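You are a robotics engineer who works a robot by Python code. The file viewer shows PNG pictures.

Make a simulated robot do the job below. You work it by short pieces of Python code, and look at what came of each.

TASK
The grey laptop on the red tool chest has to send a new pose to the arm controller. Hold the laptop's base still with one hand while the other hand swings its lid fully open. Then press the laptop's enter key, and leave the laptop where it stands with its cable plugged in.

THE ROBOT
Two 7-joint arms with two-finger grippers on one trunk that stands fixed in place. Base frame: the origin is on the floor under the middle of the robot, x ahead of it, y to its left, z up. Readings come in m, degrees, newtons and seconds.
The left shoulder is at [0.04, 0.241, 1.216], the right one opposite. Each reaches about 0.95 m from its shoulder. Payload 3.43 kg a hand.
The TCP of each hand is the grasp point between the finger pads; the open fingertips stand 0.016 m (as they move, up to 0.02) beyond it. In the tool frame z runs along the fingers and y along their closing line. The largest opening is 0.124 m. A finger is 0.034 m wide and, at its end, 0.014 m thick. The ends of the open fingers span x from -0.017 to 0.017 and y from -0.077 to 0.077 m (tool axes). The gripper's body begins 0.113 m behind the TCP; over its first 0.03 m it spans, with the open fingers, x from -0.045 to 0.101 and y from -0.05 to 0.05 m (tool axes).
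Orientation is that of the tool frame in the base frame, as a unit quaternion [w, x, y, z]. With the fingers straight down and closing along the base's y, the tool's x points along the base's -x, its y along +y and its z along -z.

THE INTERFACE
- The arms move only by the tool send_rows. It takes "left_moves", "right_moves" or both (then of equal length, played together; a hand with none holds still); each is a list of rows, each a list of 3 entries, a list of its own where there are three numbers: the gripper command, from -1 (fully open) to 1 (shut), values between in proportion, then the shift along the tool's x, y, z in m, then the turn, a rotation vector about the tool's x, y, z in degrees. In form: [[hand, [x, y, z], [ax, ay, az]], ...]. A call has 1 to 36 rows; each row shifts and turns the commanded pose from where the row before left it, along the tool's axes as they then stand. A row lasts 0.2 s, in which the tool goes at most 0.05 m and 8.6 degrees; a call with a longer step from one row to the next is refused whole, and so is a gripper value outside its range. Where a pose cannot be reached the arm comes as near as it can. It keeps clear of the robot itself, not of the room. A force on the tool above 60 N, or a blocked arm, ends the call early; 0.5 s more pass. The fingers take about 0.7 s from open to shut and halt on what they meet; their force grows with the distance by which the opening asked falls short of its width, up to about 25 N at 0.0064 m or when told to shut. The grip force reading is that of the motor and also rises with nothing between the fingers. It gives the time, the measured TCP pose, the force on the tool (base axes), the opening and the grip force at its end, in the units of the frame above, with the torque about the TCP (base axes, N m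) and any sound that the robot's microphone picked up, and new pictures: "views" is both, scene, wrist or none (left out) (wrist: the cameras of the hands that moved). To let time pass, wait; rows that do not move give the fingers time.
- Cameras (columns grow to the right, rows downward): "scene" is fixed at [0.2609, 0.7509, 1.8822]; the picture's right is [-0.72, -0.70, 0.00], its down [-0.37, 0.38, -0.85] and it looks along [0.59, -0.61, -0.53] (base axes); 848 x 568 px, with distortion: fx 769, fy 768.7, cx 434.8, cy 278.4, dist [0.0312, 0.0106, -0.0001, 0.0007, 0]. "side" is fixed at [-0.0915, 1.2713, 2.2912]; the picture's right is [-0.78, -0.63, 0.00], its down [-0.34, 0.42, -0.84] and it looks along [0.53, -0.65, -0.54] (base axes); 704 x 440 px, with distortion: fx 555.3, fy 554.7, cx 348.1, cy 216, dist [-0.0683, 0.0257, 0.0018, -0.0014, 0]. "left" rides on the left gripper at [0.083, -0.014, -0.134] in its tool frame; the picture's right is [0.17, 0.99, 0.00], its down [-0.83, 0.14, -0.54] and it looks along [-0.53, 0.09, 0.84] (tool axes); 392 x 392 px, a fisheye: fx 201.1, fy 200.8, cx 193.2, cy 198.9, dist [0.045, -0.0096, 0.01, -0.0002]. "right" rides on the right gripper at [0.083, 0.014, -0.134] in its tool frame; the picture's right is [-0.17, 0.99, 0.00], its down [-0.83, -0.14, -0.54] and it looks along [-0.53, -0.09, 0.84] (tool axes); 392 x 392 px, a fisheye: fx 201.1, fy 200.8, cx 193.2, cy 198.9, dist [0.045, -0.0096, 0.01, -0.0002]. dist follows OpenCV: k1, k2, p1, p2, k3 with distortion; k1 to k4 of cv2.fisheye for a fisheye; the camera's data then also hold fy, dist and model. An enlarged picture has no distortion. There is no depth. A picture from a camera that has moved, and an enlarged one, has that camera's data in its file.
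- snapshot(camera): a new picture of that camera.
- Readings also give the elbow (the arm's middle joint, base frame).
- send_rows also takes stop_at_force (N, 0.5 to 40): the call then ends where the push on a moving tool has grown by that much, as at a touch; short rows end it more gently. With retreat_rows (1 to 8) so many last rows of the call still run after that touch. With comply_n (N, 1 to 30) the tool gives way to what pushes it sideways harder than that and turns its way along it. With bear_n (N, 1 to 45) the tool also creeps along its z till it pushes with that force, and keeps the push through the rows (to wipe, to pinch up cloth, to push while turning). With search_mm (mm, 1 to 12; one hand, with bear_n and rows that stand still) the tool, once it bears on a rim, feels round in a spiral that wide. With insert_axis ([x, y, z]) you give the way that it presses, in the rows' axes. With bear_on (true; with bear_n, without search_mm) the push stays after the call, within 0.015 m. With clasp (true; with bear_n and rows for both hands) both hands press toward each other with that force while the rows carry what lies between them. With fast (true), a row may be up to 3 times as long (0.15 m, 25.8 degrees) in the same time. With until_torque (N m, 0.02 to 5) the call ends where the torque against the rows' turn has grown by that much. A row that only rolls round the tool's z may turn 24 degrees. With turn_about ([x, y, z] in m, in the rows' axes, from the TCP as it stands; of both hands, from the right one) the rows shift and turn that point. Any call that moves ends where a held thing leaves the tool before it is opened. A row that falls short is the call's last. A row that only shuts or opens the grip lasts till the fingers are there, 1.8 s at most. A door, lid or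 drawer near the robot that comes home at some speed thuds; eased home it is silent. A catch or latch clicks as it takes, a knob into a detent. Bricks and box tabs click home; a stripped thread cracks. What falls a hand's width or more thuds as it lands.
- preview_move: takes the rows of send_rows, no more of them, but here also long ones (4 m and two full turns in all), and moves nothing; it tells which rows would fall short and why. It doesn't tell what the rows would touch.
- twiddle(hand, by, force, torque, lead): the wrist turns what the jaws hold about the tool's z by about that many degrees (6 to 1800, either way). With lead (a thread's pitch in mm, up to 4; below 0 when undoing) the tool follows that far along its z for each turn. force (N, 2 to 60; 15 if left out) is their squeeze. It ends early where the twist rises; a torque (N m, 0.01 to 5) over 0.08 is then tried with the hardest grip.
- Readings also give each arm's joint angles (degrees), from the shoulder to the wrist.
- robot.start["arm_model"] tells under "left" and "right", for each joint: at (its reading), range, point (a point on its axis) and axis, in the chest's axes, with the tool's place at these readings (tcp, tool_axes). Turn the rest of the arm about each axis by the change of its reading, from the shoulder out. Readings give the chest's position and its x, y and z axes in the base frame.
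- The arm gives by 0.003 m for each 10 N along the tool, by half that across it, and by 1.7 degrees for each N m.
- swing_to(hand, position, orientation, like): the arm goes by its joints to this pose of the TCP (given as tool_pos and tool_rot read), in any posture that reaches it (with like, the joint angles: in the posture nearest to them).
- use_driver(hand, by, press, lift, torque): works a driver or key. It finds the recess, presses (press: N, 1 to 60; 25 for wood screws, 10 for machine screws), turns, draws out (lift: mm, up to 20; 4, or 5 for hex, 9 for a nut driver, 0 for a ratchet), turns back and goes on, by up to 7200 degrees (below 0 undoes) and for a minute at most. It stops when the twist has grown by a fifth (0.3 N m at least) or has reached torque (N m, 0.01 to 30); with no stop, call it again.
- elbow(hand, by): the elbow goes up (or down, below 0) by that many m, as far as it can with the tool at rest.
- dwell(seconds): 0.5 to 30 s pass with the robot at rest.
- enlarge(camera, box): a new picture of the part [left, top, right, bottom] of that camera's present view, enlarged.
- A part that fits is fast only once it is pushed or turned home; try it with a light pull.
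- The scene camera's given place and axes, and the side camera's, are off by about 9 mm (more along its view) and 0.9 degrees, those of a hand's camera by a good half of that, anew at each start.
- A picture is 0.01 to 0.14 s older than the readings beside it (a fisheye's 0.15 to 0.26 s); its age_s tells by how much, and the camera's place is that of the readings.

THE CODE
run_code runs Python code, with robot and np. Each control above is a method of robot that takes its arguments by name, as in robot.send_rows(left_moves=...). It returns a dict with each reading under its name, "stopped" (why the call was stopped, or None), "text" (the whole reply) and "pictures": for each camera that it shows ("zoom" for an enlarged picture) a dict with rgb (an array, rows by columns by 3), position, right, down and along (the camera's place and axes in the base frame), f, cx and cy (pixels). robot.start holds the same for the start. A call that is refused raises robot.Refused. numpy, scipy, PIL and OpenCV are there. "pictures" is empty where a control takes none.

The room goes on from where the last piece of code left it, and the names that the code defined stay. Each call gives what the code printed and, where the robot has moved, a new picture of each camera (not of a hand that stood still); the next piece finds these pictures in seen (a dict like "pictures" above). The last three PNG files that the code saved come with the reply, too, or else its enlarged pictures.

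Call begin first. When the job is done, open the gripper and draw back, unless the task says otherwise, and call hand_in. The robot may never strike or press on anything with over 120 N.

Request:
begin()

```text
The code runs in /workdir/runs/start0.
time: 0.0
left_tool_pos: [0.4164, 0.2608, 1.4823]
left_tool_rot: [0.0, -0.068, 0.998, 0.0]
left_ft_force: [0.0, -0.3, 0.5]
left_torque: [-0.03, -0.01, 0.02]
left_width: 0.1241
left_gripper_force: 0.0
left_joint angles: [165.2, 21.0, -140.2, 60.2, -103.3, 163.9, 136.4]
left_elbow: [0.1536, 0.3529, 1.5476]
right_tool_pos: [0.327, -0.0941, 1.4833]
right_tool_rot: [0.0, -0.067, 0.998, 0.001]
right_ft_force: [0.1, -0.3, 0.2]
right_torque: [0.02, 0.03, -0.01]
right_width: 0.1241
right_gripper_force: 0.1
right_joint angles: [166.1, 16.1, -117.4, 71.1, -86.7, 153.5, 159.7]
right_elbow: [0.1391, -0.3158, 1.5658]
chest position: [-0.0004, 0.0008, 1.2161]
chest axes: [[1.0, 0.0, 0.0], [0.0, 1.0, 0.0], [0.0, 0.0, 1.0]]
at 0 s; pictures: scene, right, left, side
```

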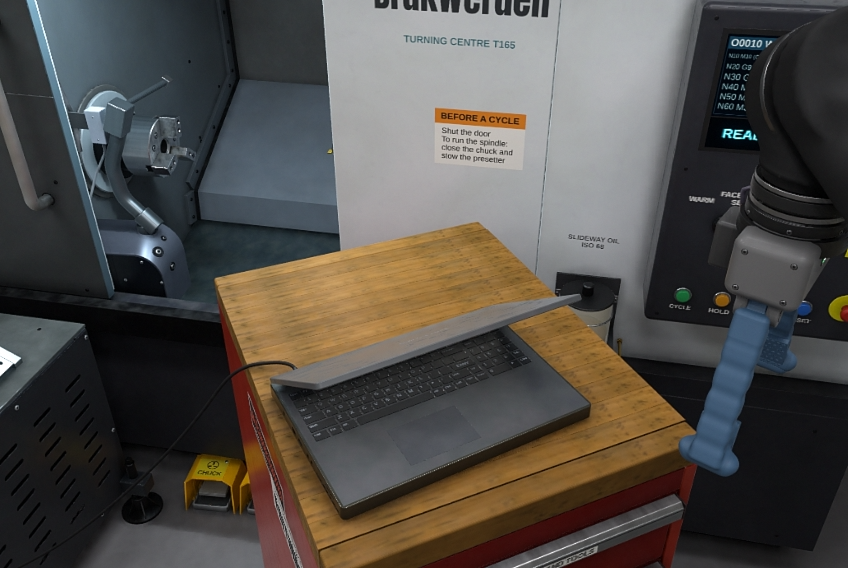

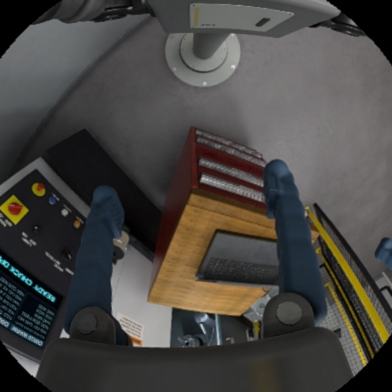

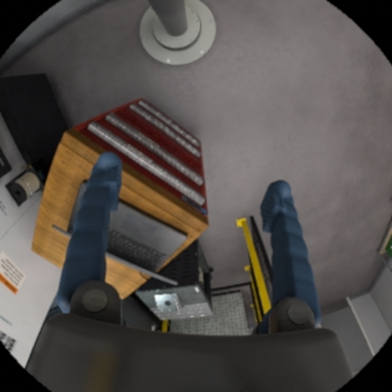

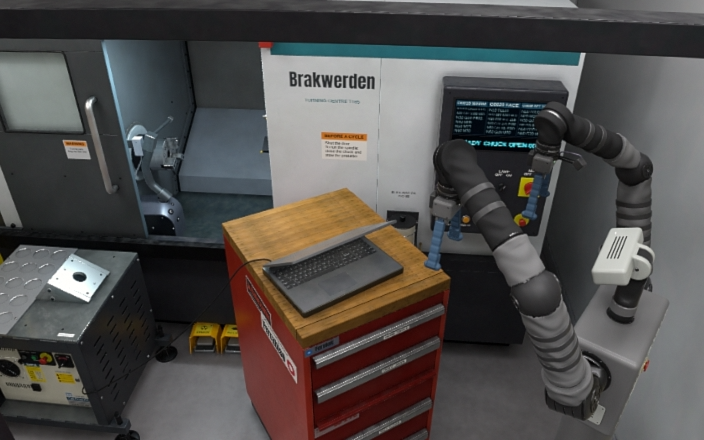

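```python
print(robot.start.keys())
for k,v in robot.start['pictures'].items():
    print(k,{a:b for a,b in v.items() if a!='rgb'})
print(robot.start['arm_model'])
z1=robot.enlarge(camera='scene',box=[240,260,620,540])
z2=robot.enlarge(camera='side',box=[230,190,440,340])
for z in (z1,z2):
    print({a:(b if a!='rgb' else b.shape) for a,b in z['pictures']['zoom'].items()})
```

```text
dict_keys(['stopped', 'text', 'time', 'left_tool_pos', 'left_tool_rot', 'left_ft_force', 'left_torque', 'left_width', 'left_gripper_force', 'left_joint angles', 'left_elbow', 'right_tool_pos', 'right_tool_rot', 'right_ft_force', 'right_torque', 'right_width', 'right_gripper_force', 'right_joint angles', 'right_elbow', 'chest position', 'chest axes', 'pictures', 'arm_model'])
scene {'position': array([0.2609, 0.7509, 1.8822]), 'right': array([-0.7156, -0.6985,  0.    ]), 'down': array([-0.372 ,  0.3811, -0.8464]), 'along': array([ 0.5912, -0.6057, -0.5325]), 'f': 769.0, 'cx': 434.8, 'cy': 278.4, 'fy': 768.7, 'dist': array([ 0.0312,  0.0106, -0.0001,  0.0007,  0.    ]), 'model': 'radial', 'age_s': 0.07}
right {'position': array([ 0.2415, -0.0897,  1.6166]), 'right': array([0.0308, 0.9995, 0.0026]), 'down': array([ 0.8409, -0.0272,  0.5406]), 'along': array([ 0.5404, -0.0145, -0.8413]), 'f': 201.1, 'cx': 193.2, 'cy': 198.9, 'fy': 200.8, 'dist': array([ 0.045 , -0.0096,  0.01  , -0.0002]), 'model': 'fisheye', 'age_s': 0.221}
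left {'position': array([0.3367, 0.2336, 1.6164]), 'right': array([-0.3017,  0.9534, -0.0014]), 'down': array([0.8022, 0.2545, 0.5401]), 'along': array([ 0.5153,  0.1618, -0.8416]), 'f': 201.1, 'cx': 193.2, 'cy': 198.9, 'fy': 200.8, 'dist': array([ 0.045 , -0.0096,  0.01  , -0.0002]), 'model': 'fisheye', 'age_s': 0.261}
side {'position': array([-0.0915,  1.2713,  2.2912]), 'right': array([-0.7761, -0.6307,  0.    ]), 'down': array([-0.3415,  0.4202, -0.8407]), 'along': array([ 0.5302, -0.6524, -0.5415]), 'f': 555.3, 'cx': 348.1, 'cy': 216.0, 'fy': 554.7, 'dist': array([-0.0683,  0.0257,  0.0018, -0.0014,  0.    ]), 'model': 'radial', 'age_s': 0.086}
{'left': {'at': [165.23, 21.0, -140.24, 60.2, -103.28, 163.86, 136.37], 'range': [[-66.0, 170.0], [-23.0, 147.0], [-147.0, 147.0], [2.0, 144.0], [-164.0, 164.0], [-164.0, 164.0], [-172.0, 172.0]], 'point': [[0.04, 0.1683, 0.0], [0.04, 0.2412, 0.0], [0.0662, 0.2806, 0.0992], [0.1522, 0.3538, 0.3315], [0.2329, 0.3366, 0.4057], [0.4171, 0.2597, 0.5122], [0.4171, 0.2596, 0.4572]], 'axis': [[0.0, -1.0, 0.0], [-0.967, 0.0, 0.2549], [-0.238, -0.3583, -0.9028], [0.5482, 0.7177, -0.4294], [-0.814, 0.34, -0.4709], [-0.6779, 0.5395, 0.4993], [-0.0007, 0.0007, 1.0]], 'slides': [False, False, False, False, False, False, False], 'tcp': [0.4172, 0.2595, 0.2672], 'tool_axes': [[-0.9906, -0.1368, -0.0006], [-0.1368, 0.9906, -0.0008], [0.0007, -0.0007, -1.0]]}, 'right': {'at': [166.05, 16.13, -117.42, 71.13, -86.69, 153.5, 159.73], 'range': [[-66.0, 170.0], [-23.0, 147.0], [-147.0, 147.0], [2.0, 144.0], [-164.0, 164.0], [-164.0, 164.0], [-172.0, 172.0]], 'point': [[0.04, -0.1684, 0.0], [0.04, -0.2413, 0.0], [0.0654, -0.2718, 0.1024], [0.1406, -0.3163, 0.3455], [0.2014, -0.2568, 0.4168], [0.3267, -0.0946, 0.5125], [0.3268, -0.0945, 0.4575]], 'axis':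 [[0.0, -1.0, 0.0], [0.9705, 0.0, -0.241], [0.2316, -0.2777, 0.9323], [-0.8306, 0.4425, 0.3381], [0.5541, 0.717, 0.4229], [0.1879, 0.8464, -0.4984], [0.0013, 0.0018, -1.0]], 'slides': [False, False, False, False, False, False, False], 'tcp': [0.327, -0.0942, 0.2675], 'tool_axes': [[-0.9908, -0.1354, -0.0016], [-0.1354, 0.9908, 0.0016], [0.0013, 0.0018, -1.0]]}}
{'position': array([0.2609, 0.7509, 1.8822]), 'right': array([-0.7156, -0.6985,  0.    ]), 'down': array([-0.372 ,  0.3811, -0.8464]), 'along': array([ 0.5912, -0.6057, -0.5325]), 'f': 1575.3, 'cx': 433.9, 'cy': 37.6, 'age_s': 0.07, 'rgb': (572, 848, 3)}
{'position': array([-0.0915,  1.2713,  2.2912]), 'right': array([-0.7761, -0.6307,  0.    ]), 'down': array([-0.3415,  0.4202, -0.8407]), 'along': array([ 0.5302, -0.6524, -0.5415]), 'f': 1625.8, 'cx': 390.2, 'cy': 76.6, 'age_s': 0.086, 'rgb': (442, 704, 3)}
at 0 s; pictures: 002_zoom.png, 003_zoom.png
```

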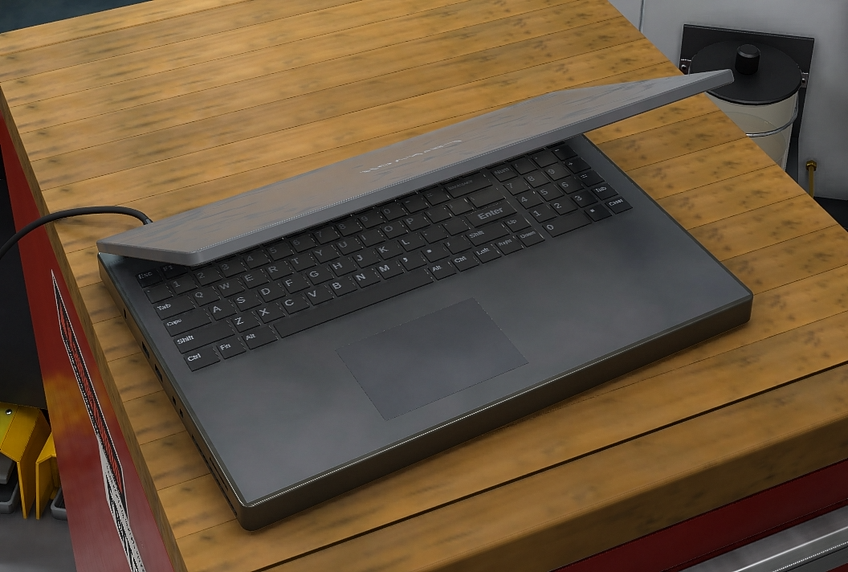

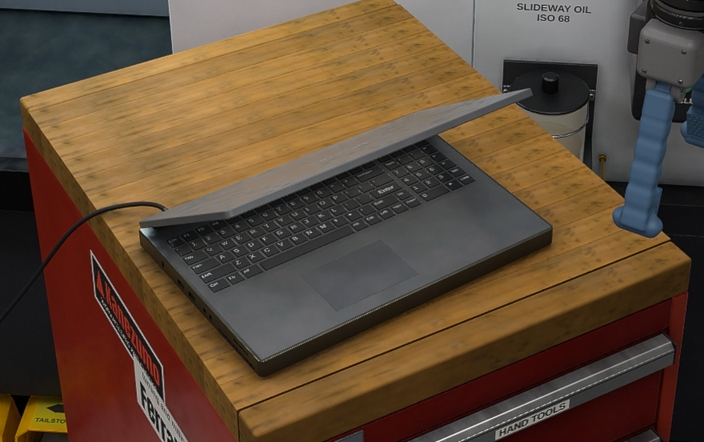

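```python
import cv2
from PIL import Image
from scipy.spatial.transform import Rotation as Rot
np.set_printoptions(precision=4,suppress=True)
def ray(c,u,v):
    fy=c.get('fy',c['f'])
    K=np.array([[c['f'],0,c['cx']],[0,fy,c['cy']],[0,0,1.]])
    p=np.array([[[u,v]]],float)
    m=c.get('model')
    if m=='fisheye': x,y=cv2.fisheye.undistortPoints(p,K,np.array(c['dist'],float))[0,0]
    elif m=='radial': x,y=cv2.undistortPoints(p,K,np.array(c['dist'],float))[0,0]
    else: x,y=(u-c['cx'])/c['f'],(v-c['cy'])/fy
    d=x*np.array(c['right'])+y*np.array(c['down'])+np.array(c['along'])
    return np.array(c['position']),d/np.linalg.norm(d)
def proj(c,P):
    P=np.atleast_2d(np.array(P,float))-np.array(c['position'])
    Q=np.stack([P@np.array(c['right']),P@np.array(c['down']),P@np.array(c['along'])],1)
    fy=c.get('fy',c['f'])
    K=np.array([[c['f'],0,c['cx']],[0,fy,c['cy']],[0,0,1.]])
    m=c.get('model')
    if m=='fisheye': return cv2.fisheye.projectPoints(Q[None],np.zeros(3),np.zeros(3),K,np.array(c['dist'],float))[0].reshape(-1,2)
    if m=='radial': return cv2.projectPoints(Q,np.zeros(3),np.zeros(3),K,np.array(c['dist'],float))[0].reshape(-1,2)
    return np.stack([c['f']*Q[:,0]/Q[:,2]+c['cx'],fy*Q[:,1]/Q[:,2]+c['cy']],1)
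def tri(*obs):
    A=np.zeros((3,3));b=np.zeros(3);rs=[]
    for c,u,v in obs:
        o,d=ray(c,u,v);M=np.eye(3)-np.outer(d,d);A+=M;b+=M@o;rs.append((o,M))
    p=np.linalg.solve(A,b)
    return p,np.array([np.linalg.norm(M@(p-o)) for o,M in rs])
def onz(c,u,v,z):
    o,d=ray(c,u,v);return o+d*(z-o[2])/d[2]
Zs=z1['pictures']['zoom'];Zd=z2['pictures']['zoom']
ZL=robot.enlarge(camera='left',box=[20,130,230,330])['pictures']['zoom']
ZR=robot.enlarge(camera='right',box=[140,170,330,340])['pictures']['zoom']
for z in (ZL,ZR): print({a:(b if a!='rgb' else b.shape) for a,b in z.items()})
```

```text
{'position': array([0.3367, 0.2336, 1.6164]), 'right': array([-0.3017,  0.9534, -0.0014]), 'down': array([0.8022, 0.2545, 0.5401]), 'along': array([ 0.5153,  0.1618, -0.8416]), 'f': 254.5, 'cx': 337.8, 'cy': 126.4, 'age_s': 0.261, 'rgb': (392, 392, 3)}
{'position': array([ 0.2415, -0.0897,  1.6166]), 'right': array([0.0308, 0.9995, 0.0026]), 'down': array([ 0.8409, -0.0272,  0.5406]), 'along': array([ 0.5404, -0.0145, -0.8413]), 'f': 308.1, 'cx': 97.7, 'cy': 69.7, 'age_s': 0.221, 'rgb': (392, 392, 3)}
at 0 s; pictures: 004_zoom.png, 005_zoom.png
```

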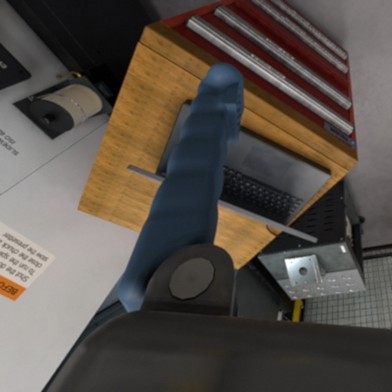

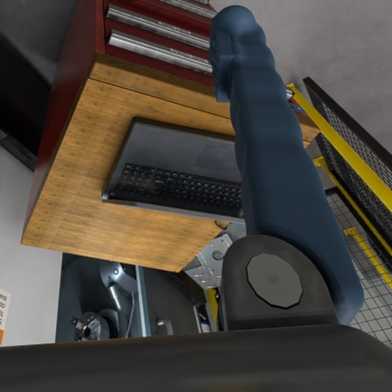

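```python
print('FL',tri((Zs,245,505),(Zd,259,363),(ZL,331,173)))
print('FR',tri((Zs,753,292),(Zd,552,227),(ZR,134,118),(ZL,185,103)))
print('lidL',tri((Zs,195,255),(Zd,229,213),(ZL,317,240)))
print('lidR',tri((Zs,732,72),(Zd,531,90),(ZL,128,168),(ZR,103,198)))
S=robot.start['pictures']
print('chest FL',tri((S['scene'],320,550),(Zd,240,410),(ZL,358,160)))
print('chest FR',tri((Zd,690,257),(ZL,146,26),(ZR,96,55)))
print('chest BR',tri((S['scene'],477,222),(S['side'],345,188),(ZL,79,209),(ZR,21,243)))
print('chest BL',tri((S['scene'],215,277),(S['side'],222,223),(ZR,180,271)))
```

```text
FL (array([0.8167, 0.3581, 1.1038]), array([0.0121, 0.01  , 0.0135]))
FR (array([ 0.7011, -0.0216,  1.1105]), array([0.0127, 0.0111, 0.0056, 0.0104]))
lidL (array([0.864 , 0.3446, 1.2735]), array([0.0106, 0.0078, 0.0089]))
lidR (array([ 0.7907, -0.085 ,  1.2361]), array([0.0164, 0.0041, 0.021 , 0.0101]))
chest FL (array([0.779 , 0.4189, 1.0964]), array([0.019 , 0.0176, 0.0313]))
chest FR (array([ 0.5598, -0.1012,  1.08  ]), array([0.0132, 0.0057, 0.0076]))
chest BR (array([ 1.2417, -0.3691,  1.0779]), array([0.0176, 0.0137, 0.0149, 0.0038]))
chest BL (array([1.4383, 0.1624, 1.0901]), array([0.0152, 0.0112, 0.0055]))
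at 0 s; pictures: none, as the robot has not moved
```

```python
AM=robot.start['arm_model'];CH=np.array(robot.start['chest position'])
def fk(h,q,pts=False):
    m=AM[h];R=np.eye(3);t=np.zeros(3);P=[]
    for i in range(7):
        a=np.array(m['axis'][i]);a=a/np.linalg.norm(a);p=np.array(m['point'][i])
        P.append(R@p+t+CH)
        Ri=Rot.from_rotvec(a*np.radians(q[i]-m['at'][i])).as_matrix()
        t=R@(p-Ri@p)+t;R=R@Ri
    pos=R@np.array(m['tcp'])+t+CH;Rt=R@np.array(m['tool_axes']).T
    return (pos,Rt,np.array(P)) if pts else (pos,Rt)
def q2R(q): return Rot.from_quat([q[1],q[2],q[3],q[0]]).as_matrix()
def R2q(R):
    x,y,z,w=Rot.from_matrix(R).as_quat();return [float(w),float(x),float(y),float(z)]
last=dict(robot.start)
def upd(r):
    for k,v in r.items():
        if k!='pictures': last[k]=v
    return r
def pose(h): return np.array(last[h+'_tool_pos']),q2R(last[h+'_tool_rot'])
def frame(z,xhint):
    z=np.array(z,float);z/=np.linalg.norm(z);x=np.array(xhint,float);x-=z*(x@z);x/=np.linalg.norm(x)
    return np.stack([x,np.cross(z,x),z],1)
def rows_to(p0,R0,p1,R1,g,step=0.04,dstep=7,n=None):
    p1=np.array(p1,float)
    rv=Rot.from_matrix(R0.T@R1).as_rotvec()
    if n is None: n=max(1,int(np.ceil(np.linalg.norm(p1-p0)/step)),int(np.ceil(np.degrees(np.linalg.norm(rv))/dstep)))
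    rows=[];R=R0.copy();dR=Rot.from_rotvec(rv/n).as_matrix()
    for i in range(n):
        rows.append([g,(R.T@(p1-p0)/n).tolist(),np.degrees(rv/n).tolist()]);R=R@dR
    return rows
grip={'left':-1,'right':-1}
def show(h=None):
    for k in ([h] if h else ['left','right']):
        p,R=pose(k)
        print(k,'p',p,'z',R[:,2],'x',R[:,0],'F',last[k+'_ft_force'],'T',last[k+'_torque'],'w',last[k+'_width'],'gf',last[k+'_gripper_force'],'q',last[k+'_joint angles'],'elb',last[k+'_elbow'])
def move(h,p1,R1=None,g=None,step=0.04,dstep=7,pv=False,n=None,**kw):
    p0,R0=pose(h)
    if R1 is None:R1=R0
    if g is None:g=grip[h]
    rows=rows_to(p0,R0,p1,R1,g,step,dstep,n)
    if pv:
        r=robot.preview_move(**{h+'_moves':rows});print(r['text']);return r
    grip[h]=g
    r=upd(robot.send_rows(**{h+'_moves':rows},**kw))
    if r['stopped']:print('STOPPED',r['stopped'])
    show(h);return r
from scipy.optimize import least_squares
def ik(h,p,R,q0=None,tries=20,seed=0):
    rng=np.random.default_rng(seed);lim=np.array(AM[h]['range']);out=[]
    def res(q):
        pp,RR=fk(h,q);return np.r_[(pp-p)*1000,np.degrees(Rot.from_matrix(R.T@RR).as_rotvec())*3]
    for i in range(tries):
        s=np.clip(q0,lim[:,0]+1,lim[:,1]-1) if (q0 is not None and i==0) else rng.uniform(lim[:,0]+5,lim[:,1]-5)
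        r=least_squares(res,s,bounds=(lim[:,0],lim[:,1]),max_nfev=60)
        out.append((np.linalg.norm(r.fun),r.x))
    out.sort(key=lambda a:a[0]);return out
for h in AM:
    lim=np.array(AM[h]['range']);sh=np.array([0.04,0.241 if h=='left' else -0.241,1.216])
    from scipy.optimize import minimize
    r=minimize(lambda q:-np.linalg.norm(fk(h,q)[0]-sh),np.array([90,0,0,10,0,10,0.]),bounds=lim)
    print(h,-r.fun,r.x,fk(h,r.x))
move('left',[0.60,0.28,1.45],frame([0.25,-0.1,-1],[-1,0.2,0]),pv=True)
move('right',[0.55,-0.10,1.45],frame([0.25,0,-1],[-1,-0.1,0]),pv=True)
```

```text
left 0.9478892505049589 [100.2913 110.8357   0.7243  10.2612  -3.7558  -6.1911   1.5807] (array([-0.3079,  1.1225,  1.235 ]), array([[ 0.0754, -0.9249, -0.3728],
       [ 0.051 , -0.3698,  0.9277],
       [-0.9959, -0.089 ,  0.0193]]))
right 0.9463607225534232 [91.0681  1.7677  0.7745 10.3246  2.5648 -6.1568 -0.8427] (array([ 0.9807, -0.2702,  1.315 ]), array([[ 0.1053,  0.0314,  0.994 ],
       [-0.0132,  0.9995, -0.0301],
       [-0.9944, -0.0099,  0.1056]]))
every row is in reach
every row is in reach
at 0 s; pictures: scene, side
```

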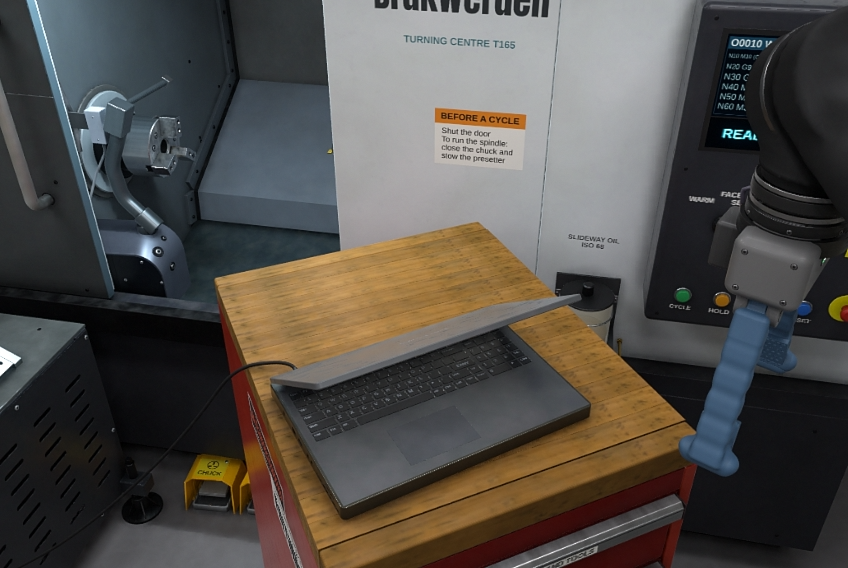

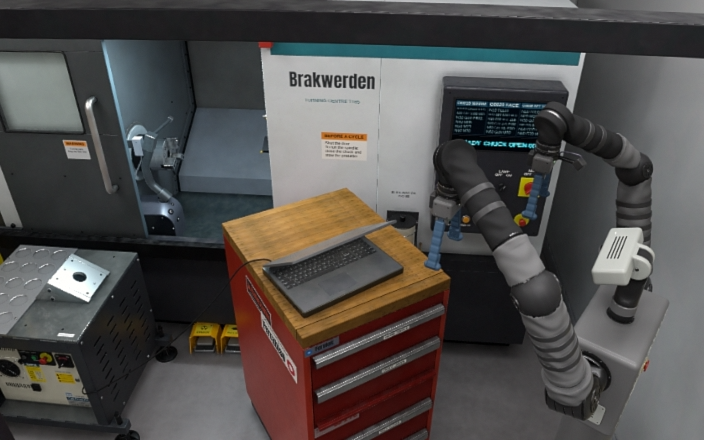

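```python
r=move('left',[0.60,0.28,1.45],frame([0.25,-0.14,-1],[-1,0.5,0]))
r=move('right',[0.55,-0.10,1.45],frame([0.25,0.14,-1],[-1,-0.5,0]))
def save(c,name,scale=1,rot=False):
    im=Image.fromarray(np.asarray(c['rgb']).astype(np.uint8))
    if scale!=1: im=im.resize((int(im.width*scale),int(im.height*scale)),Image.LANCZOS)
    im.save(name)
```

```text
left p [0.5999 0.2792 1.4498] z [ 0.2424 -0.1364 -0.9605] x [-0.8606  0.4269 -0.2778] F [-0.3, 0.7, 0.5] T [0.01, -0.02, 0.0] w 0.1241 gf 0.1 q [141.8, 18.0, -125.8, 30.9, -98.2, 139.2, 111.9] elb [0.2747, 0.3297, 1.485]
right p [ 0.5508 -0.0997  1.4478] z [ 0.2412  0.1339 -0.9612] x [-0.8619 -0.4256 -0.2756] F [0.1, 0.6, -0.5] T [-0.03, -0.01, 0.02] w 0.1241 gf 0.0 q [145.3, 12.4, -113.5, 50.1, -90.2, 127.7, 145.5] elb [0.2559, -0.2914, 1.5083]
at 4 s; pictures: scene, right, left, side
```

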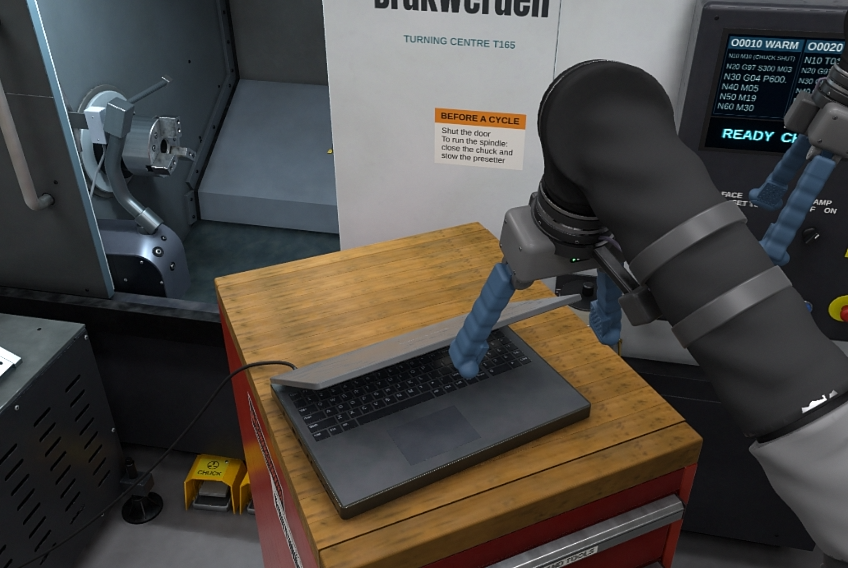

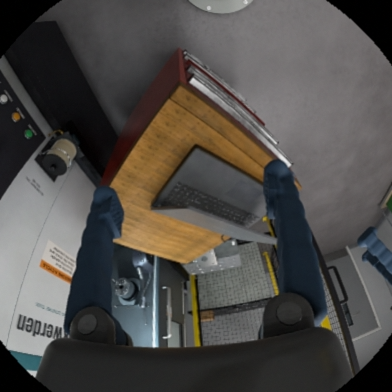

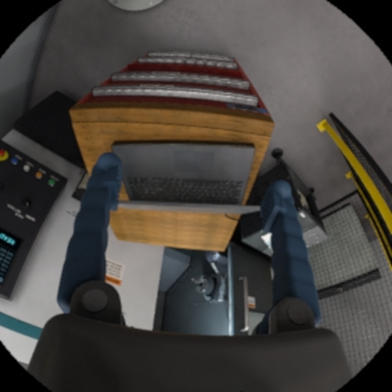

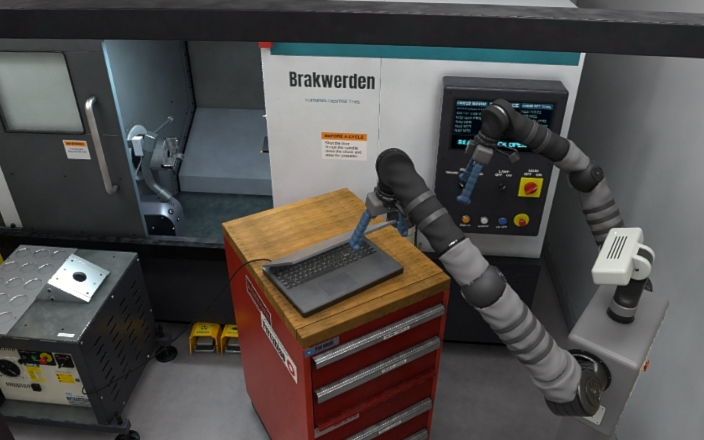

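```python
ZL2=robot.enlarge(camera='left',box=[100,100,280,260])['pictures']['zoom']
ZR2=robot.enlarge(camera='right',box=[140,125,290,270])['pictures']['zoom']
save(ZL2,'a.png',2.5);save(ZR2,'b.png',2.5)
print(ZL2['rgb'].shape,ZR2['rgb'].shape,ZL2['f'],ZR2['f'])
```

```text
(392, 392, 3) (392, 392, 3) 380.4 477.5
at 4 s; pictures: a.png, b.png
```

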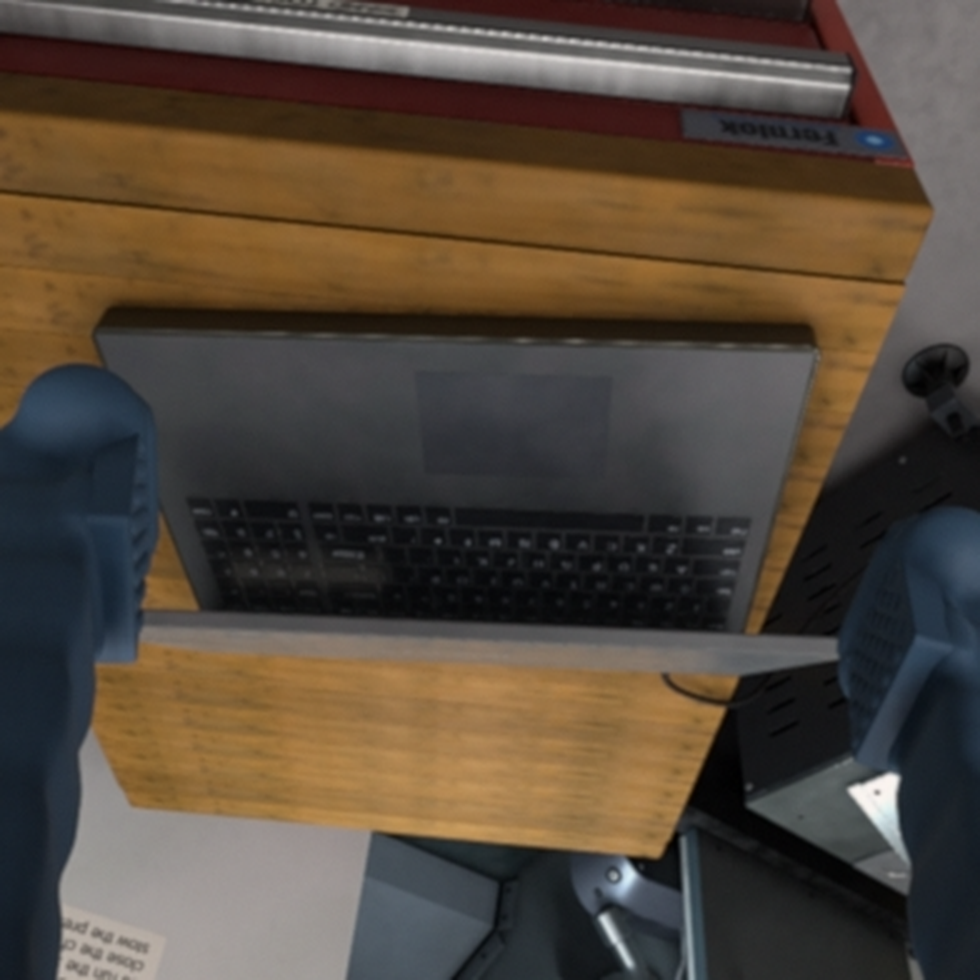

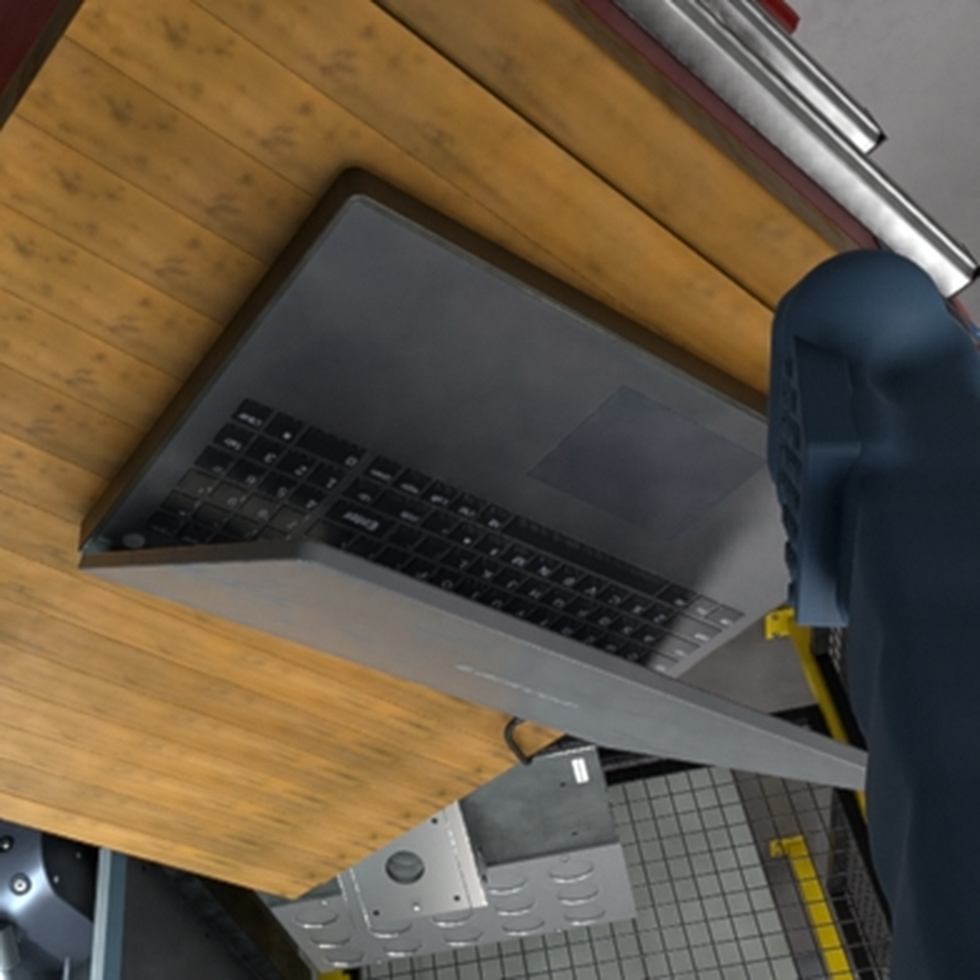

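```python
def s(u,v,k=2.5): return ((u+.5)/k-.5,(v+.5)/k-.5)
OBS=[]
def add(cam,c,d,k=1,sig=1.0):
    for n,(u,v) in d.items(): OBS.append((cam,c,n,np.array(s(u,v,k)),sig))
add('left',ZL2,dict(FR=(93,333),FL=(820,347),tFR=(416,370),tFL=(612,377),tBR=(426,474),tBL=(605,478),kFR=(187,497),kFL=(752,518),ent=(347,554),cBR=(131,805),cBL=(661,857),cFL=(932,210)),2.5,0.8)
add('right',ZR2,dict(FR=(357,192),tFR=(623,385),tBR=(528,473),tFL=(765,462),kFR=(246,397),kFL=(745,615),ent=(362,520),lidR=(312,548),cBL=(293,897),hR=(80,552)),2.5,0.8)
add('scene',Zs,dict(FL=(244,506),FR=(754,292),tFL=(386,420),tFR=(528,363),tBR=(473,298),tBL=(335,347),kFL=(191,372),kFR=(633,207),ent=(490,212),lidL=(195,257),lidR=(733,75),hL=(98,250)),1,2)
add('side',Zd,dict(FL=(259,363),FR=(552,227),tFL=(337,313),tFR=(419,274),tBR=(381,240),tBL=(298,274),kFL=(213,292),kFR=(475,181),ent=(386,191),lidL=(229,215),lidR=(532,92),hL=(140,227),cFL=(240,410),cFR=(690,257)),1,2)
add('scene',S['scene'],dict(cBR=(477,222),cBL=(215,277),cFL=(320,550)),1,1.5)
add('side',S['side'],dict(cBR=(345,188),cBL=(222,223)),1,1.5)
add('left',ZL,dict(FL=(331,173),lidL=(317,239),lidR=(128,167),cFL=(358,160),cFR=(146,26),cBR=(79,209)),1,1.2)
add('right',ZR,dict(FR=(134,122),cBR=(21,243),cBL=(180,271)),1,1.5)
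CAMS=['left','right','scene','side']
CO={k:np.zeros(6) for k in CAMS}
def cor(cam,c,o=None):
    if o is None:o=CO[cam]
    M=np.stack([c['right'],c['down'],c['along']],1)
    M2=M@Rot.from_rotvec(o[3:]).as_matrix()
    d=dict(c);d['position']=np.array(c['position'])+M@o[:3];d['right'],d['down'],d['along']=M2.T
    return d
def BA(extra=None):
    global CO,PT
    names=sorted({o[2] for o in OBS if sum(1 for p in OBS if p[2]==o[2])>1})
    x0=np.r_[np.zeros(24),np.concatenate([tri(*[(o[1],*o[3]) for o in OBS if o[2]==n])[0] for n in names])]
    def res(x):
        r=[];P={n:x[24+3*i:27+3*i] for i,n in enumerate(names)}
        for cam,c,n,uv,sig in OBS:
            if n not in P: continue
            i=CAMS.index(cam)
            r+=list((proj(cor(cam,c,x[6*i:6*i+6]),P[n])[0]-uv)/sig)
        for i,k in enumerate(CAMS):
            f=0.55 if i<2 else 1
            r+=list(x[6*i:6*i+3]/(0.006*f))+list(x[6*i+3:6*i+6]/(np.radians(0.6)*f))
        zs=[P[n][2] for n in ['tFL','tFR','tBR','tBL','kFL','kFR','FL','FR']]
        r+=list((np.array(zs)-np.mean(zs))/0.001)
        zs=[P[n][2] for n in ['cFL','cFR','cBR','cBL']]
        r+=list((np.array(zs)-np.mean(zs))/0.002)
        if extra: r+=list(extra(P))
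        return np.array(r)
    o=least_squares(res,x0,loss='soft_l1',x_scale=0.005)
    for i,k in enumerate(CAMS): CO[k]=o.x[6*i:6*i+6];print(k,CO[k][:3],np.degrees(CO[k][3:]))
    PT={n:o.x[24+3*i:27+3*i] for i,n in enumerate(names)}
    for n in names:print(n,PT[n])
    print('rms',np.sqrt(np.mean(o.fun**2)),np.abs(o.fun).max())
BA()
z=PT['FR'][2]
print('hR',onz(cor('right',ZR2),*s(80,552),z),'hL',onz(cor('scene',Zs),98,250,z))
```

```text
left [-0.0023  0.003  -0.0004] [-0.6603 -0.0625  0.0102]
right [ 0.0007 -0.0036 -0.0035] [ 0.4085  0.1474 -0.0957]
scene [-0.0037 -0.0006 -0.0009] [-0.4398 -0.2526 -0.0437]
side [ 0.0011  0.0007 -0.0008] [0.0338 0.2455 0.2717]
FL [0.8142 0.3633 1.1138]
FR [ 0.7016 -0.0188  1.1141]
cBL [1.4368 0.1636 1.0892]
cBR [ 1.2234 -0.3569  1.0882]
cFL [0.7796 0.4244 1.0887]
cFR [ 0.5609 -0.0983  1.089 ]
ent [0.8977 0.0485 1.1176]
hL [1.0685 0.2908 1.1248]
kFL [0.9299 0.3146 1.1148]
kFR [ 0.8264 -0.0356  1.1143]
lidL [0.8625 0.3466 1.2753]
lidR [ 0.7487 -0.0324  1.2763]
tBL [0.8765 0.231  1.1143]
tBR [0.8439 0.1257 1.1143]
tFL [0.8044 0.2515 1.1136]
tFR [0.7722 0.1468 1.1139]
rms 1.6721030929075649 12.504544292526365
hR [ 0.9659 -0.0967  1.1141] hL [1.08   0.2842 1.1141]
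at 4 s; pictures: none, as the robot has not moved
```

```python
a=robot.enlarge(camera='scene',box=[420,240,660,400])['pictures']['zoom'];save(a,'a.png')
r=upd(robot.send_rows(left_moves=[[1,[0,0,0],[0,0,0]]]*2));grip['left']=1;show('left')
b=robot.enlarge(camera='scene',box=[420,240,660,400])['pictures']['zoom'];save(b,'b.png')
c=robot.enlarge(camera='left',box=[130,140,260,270])['pictures']['zoom'];save(c,'c.png',2)
O=PT['FR'].copy();L=PT['FL']-PT['FR'];L[2]=0;L/=np.linalg.norm(L);B=np.array([L[1],-L[0],0]);U=np.array([0,0,1.])
def W(b,l,h): return O+b*B+l*L+h*U
def LF(p): d=np.array(p)-O;return np.array([d@B,d@L,d@U])
for n in PT: print(n,LF(PT[n]))
for tilt in (20,30,40):
    z=np.array([np.sin(np.radians(tilt)),0,-np.cos(np.radians(tilt))])
    R=frame(z,[-1,0,0]);p=W(0.035,0.345,0)-0.018*z
    o=ik('left',p,R,last['left_joint angles'],tries=6);print(tilt,p,[(round(e,1),q.round(0)) for e,q in o[:2]])
```

```text
left p [0.5996 0.2786 1.4507] z [ 0.2447 -0.1364 -0.96  ] x [-0.8617  0.4232 -0.2798] F [0.3, 0.2, -0.7] T [-0.02, -0.01, -0.03] w 0.0 gf 23.2 q [141.8, 18.1, -125.7, 31.1, -98.2, 139.1, 112.2] elb [0.2751, 0.3319, 1.4858]
FL [ 0.      0.3983 -0.0003]
FR [0. 0. 0.]
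cBL [ 0.6537  0.3828 -0.0249]
cBR [ 0.5961 -0.1768 -0.0259]
cFL [-0.0505  0.4472 -0.0253]
cFR [-0.1125 -0.116  -0.0251]
ent [0.169  0.12   0.0035]
hL [0.2644 0.4007 0.0107]
kFL [0.1247 0.3843 0.0007]
kFR [0.1244 0.0192 0.0002]
lidL [0.051  0.396  0.1612]
lidR [0.049  0.0003 0.1623]
tBL [0.0972 0.2891 0.0002]
tBR [0.0957 0.1789 0.0002]
tFL [ 0.0222  0.2883 -0.0005]
tFR [ 0.0209  0.1788 -0.0002]
20 [0.8265 0.3022 1.131 ] [(np.float64(10.8), array([ 105.,    8., -138.,   10.,  163.,  -89.,   25.])), (np.float64(10.8), array([ 105.,    2.,  144.,   10., -116.,  -88.,   18.]))]
30 [0.8237 0.3022 1.1297] [(np.float64(0.0), array([109., -13., 115.,  41., -83., -75.,  -7.])), (np.float64(4.6), array([ 119.,   -7.,  146.,   45., -120.,  -60.,   -6.]))]
40 [0.8211 0.3022 1.1279] [(np.float64(0.0), array([ 120.,   26., -139.,   61.,  125.,  -47.,   40.])), (np.float64(2.2), array([ 123.,  -11.,  147.,   60., -111.,  -44.,  -25.]))]
at 6 s; pictures: scene, left, side, a.png, b.png, c.png
```

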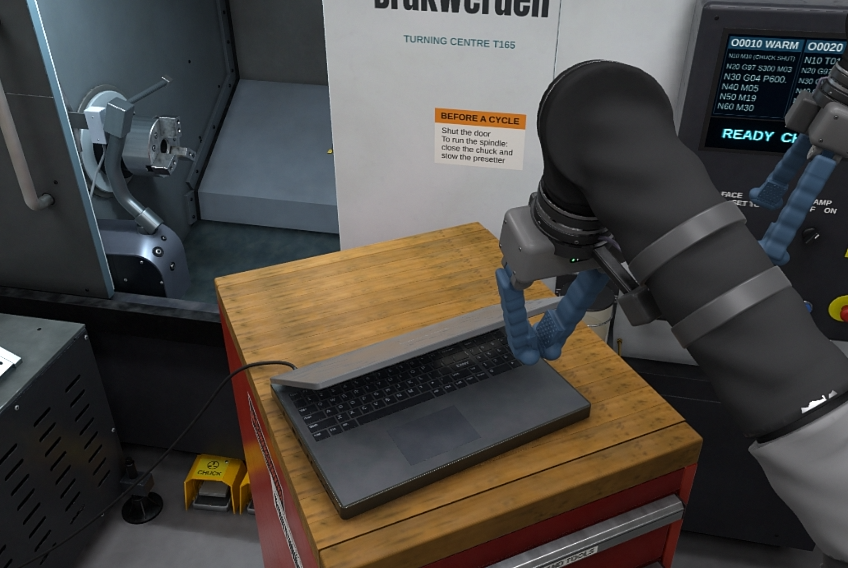

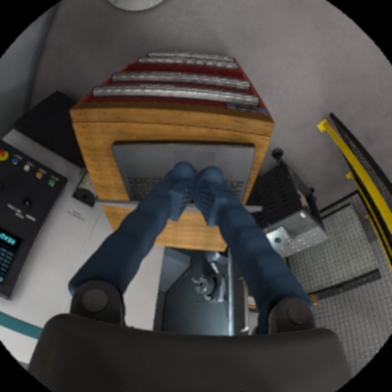

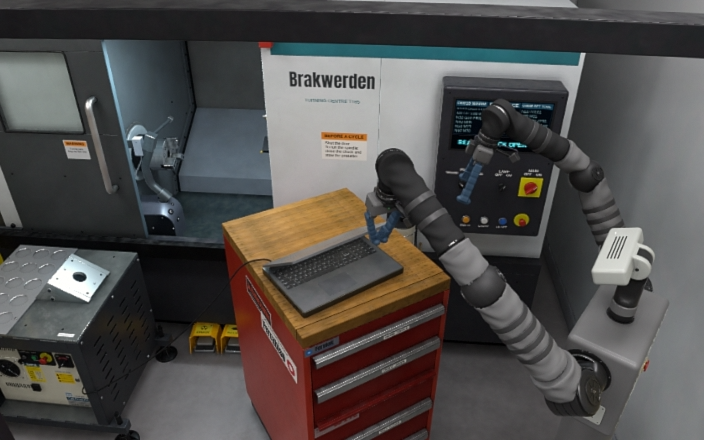

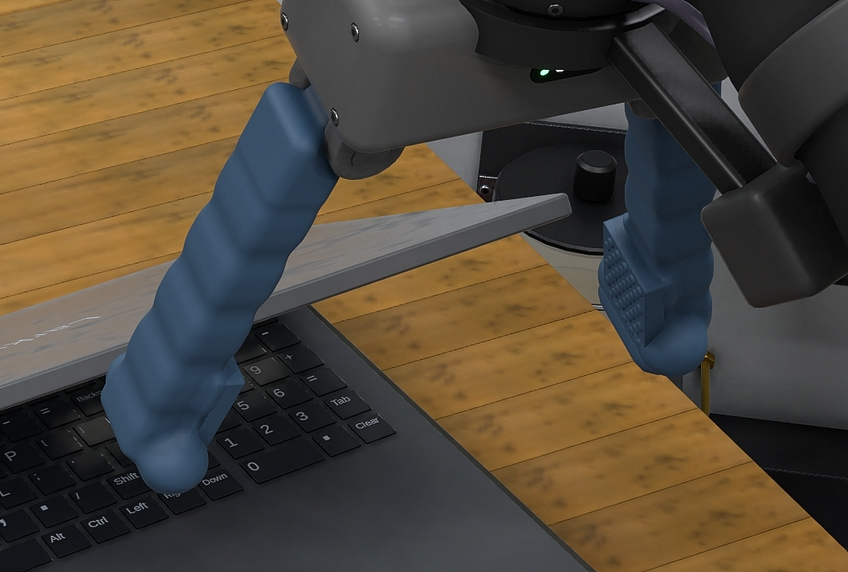

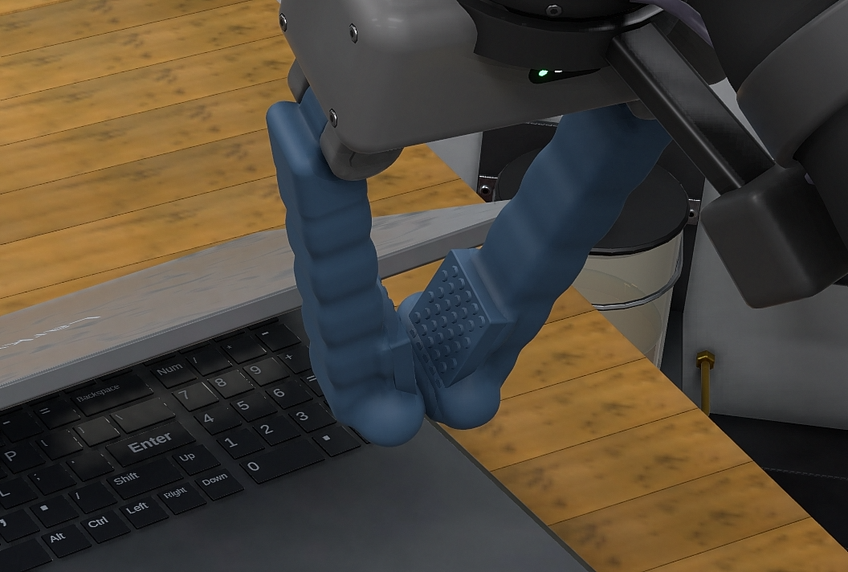

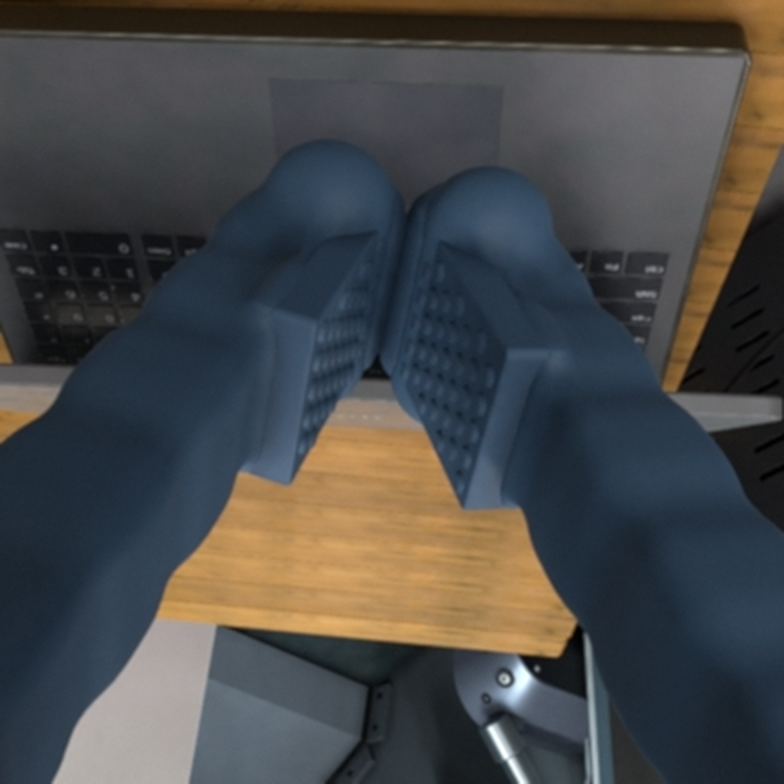

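```python
def Rdown(tilt,yaw=0,roll=0):
    # tilt from straight down toward heading yaw; roll 0 = camera underneath, 180 = camera on top
    t=np.radians(tilt);y=np.radians(yaw);hd=np.array([np.cos(y),np.sin(y),0])
    z=np.sin(t)*hd-np.cos(t)*U;x=-np.cos(t)*hd-np.sin(t)*U
    return frame(z,x)@Rot.from_rotvec([0,0,np.radians(roll)]).as_matrix()
for tilt in (30,35,40):
  for yaw in (-16,0):
    R=Rdown(tilt,yaw);p=W(0.035,0.345,0.0)-0.018*R[:,2]
    print(tilt,yaw,end=' ');move('left',p,R,pv=True)
for roll in (180,90,-90,0):
    R=Rdown(90,8,roll)
    print('roll',roll,R[:,0],end=' ');move('right',[0.70,-0.06,1.25],R,pv=True,dstep=8)
    for d in (0.92,0.94):
        p=np.array([0.04,-0.2405,1.216])+d*R[:,2]
        o=ik('right',p,R,last['right_joint angles'],tries=5);print('   ',d,[(round(e,1),q.round(0)) for e,q in o[:3]])
```

```text
30 -16 every row is in reach
30 0 every row is in reach
35 -16 every row is in reach
35 0 every row is in reach
40 -16 every row is in reach
40 0 every row is in reach
roll 180 [0. 0. 1.] right hand would fall short: row 20, 21, 22 (row 20: joint 3, 5 at its end (1 is at the shoulder); short by 0.005 m and 3.0 degrees; another posture of the arm reaches the last pose)
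    0.92 [(np.float64(7.7), array([ 77.,   7., -50.,  41., 164.,  25.,  52.])), (np.float64(16.1), array([ 102.,  -23.,  135.,   38., -164.,   21., -157.])), (np.float64(16.1), array([  95.,   10., -101.,   38., -164.,   21.,   76.]))]
    0.94 [(np.float64(4.5), array([  89.,   -8.,  -13.,    2.,    0.,   -1., -167.])), (np.float64(4.6), array([  90.,   -9.,   99.,    2., -164.,    1., -116.])), (np.float64(4.6), array([  91.,   -7., -136.,    2., -164.,    1.,  120.]))]
roll 90 [-0.1392  0.9903 -0.    ] right hand would fall short: row 5, 6, 7, 8, 9, 10, 11, 12, 13, 14, 15, 16 (row 5: joint 5, 7 at its end (1 is at the shoulder); short by 0.013 m and 6.0 degrees; another posture of the arm reaches the last pose)
    0.92 [(np.float64(16.1), array([  71.,   -7.,    1.,   38., -164.,   21., -119.])), (np.float64(16.1), array([  71.,  -11.,   13.,   38., -164.,   21., -131.])), (np.float64(24.5), array([  91.,   -7., -128.,    2.,  164.,    1.,   53.]))]
    0.94 [(np.float64(4.6), array([  89.,   -8.,   12.,    2., -164.,    1., -119.])), (np.float64(4.6), array([  89.,   -9.,   45.,    2., -164.,    1., -151.])), (np.float64(4.6), array([ 90.,  -7., -79.,   2., 164.,   1.,   5.]))]
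roll -90 [ 0.1392 -0.9903 -0.    ] right hand would fall short: row 11, 12, 13 (row 11: joint 5, 7 at its end (1 is at the shoulder); short by 0.014 m and 6.0 degrees; another posture of the arm reaches the last pose)
    0.92 [(np.float64(0.0), array([  76.,  -22.,   43.,   42.,    6.,  -25., -131.])), (np.float64(16.1), array([  91.,   11.,  -89.,   38., -164.,   21.,  154.])), (np.float64(16.2), array([ 101.,  -23.,  132.,   36., -164.,   20.,  -63.]))]
    0.94 [(np.float64(0.0), array([  97.,    2., -123.,   26.,    4.,  -16.,   37.])), (np.float64(4.6), array([  91.,   -9.,  133.,    2., -164.,    1.,  -60.])), (np.float64(4.6), array([  90.,   -7.,  -62.,    2., -164.,    1.,  135.]))]
roll 0 [-0. -0. -1.] right hand would fall short: row 5, 6, 7, 8, 9, 10 (row 5: joint 5, 7 at its end (1 is at the shoulder); short by 0.017 m and 5.0 degrees; another posture of the arm reaches the last pose)
    0.92 [(np.float64(0.0), array([ 104.,  -23.,  134.,   42.,    6.,  -25., -124.])), (np.float64(16.1), array([  75.,    4.,  -34.,   38., -164.,   21., -172.])), (np.float64(24.5), array([  91.,   -7., -147.,    2.,    0.,   -1.,  147.]))]
    0.94 [(np.float64(4.5), array([  91.,   -7., -137.,    2.,    0.,   -1.,  137.])), (np.float64(4.5), array([ 90.,  -7., -82.,   2.,   0.,  -1.,  83.])), (np.float64(4.6), array([  89.,   -7.,  -45.,    2., -164.,    1., -151.]))]
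at 6 s; pictures: scene, side
```

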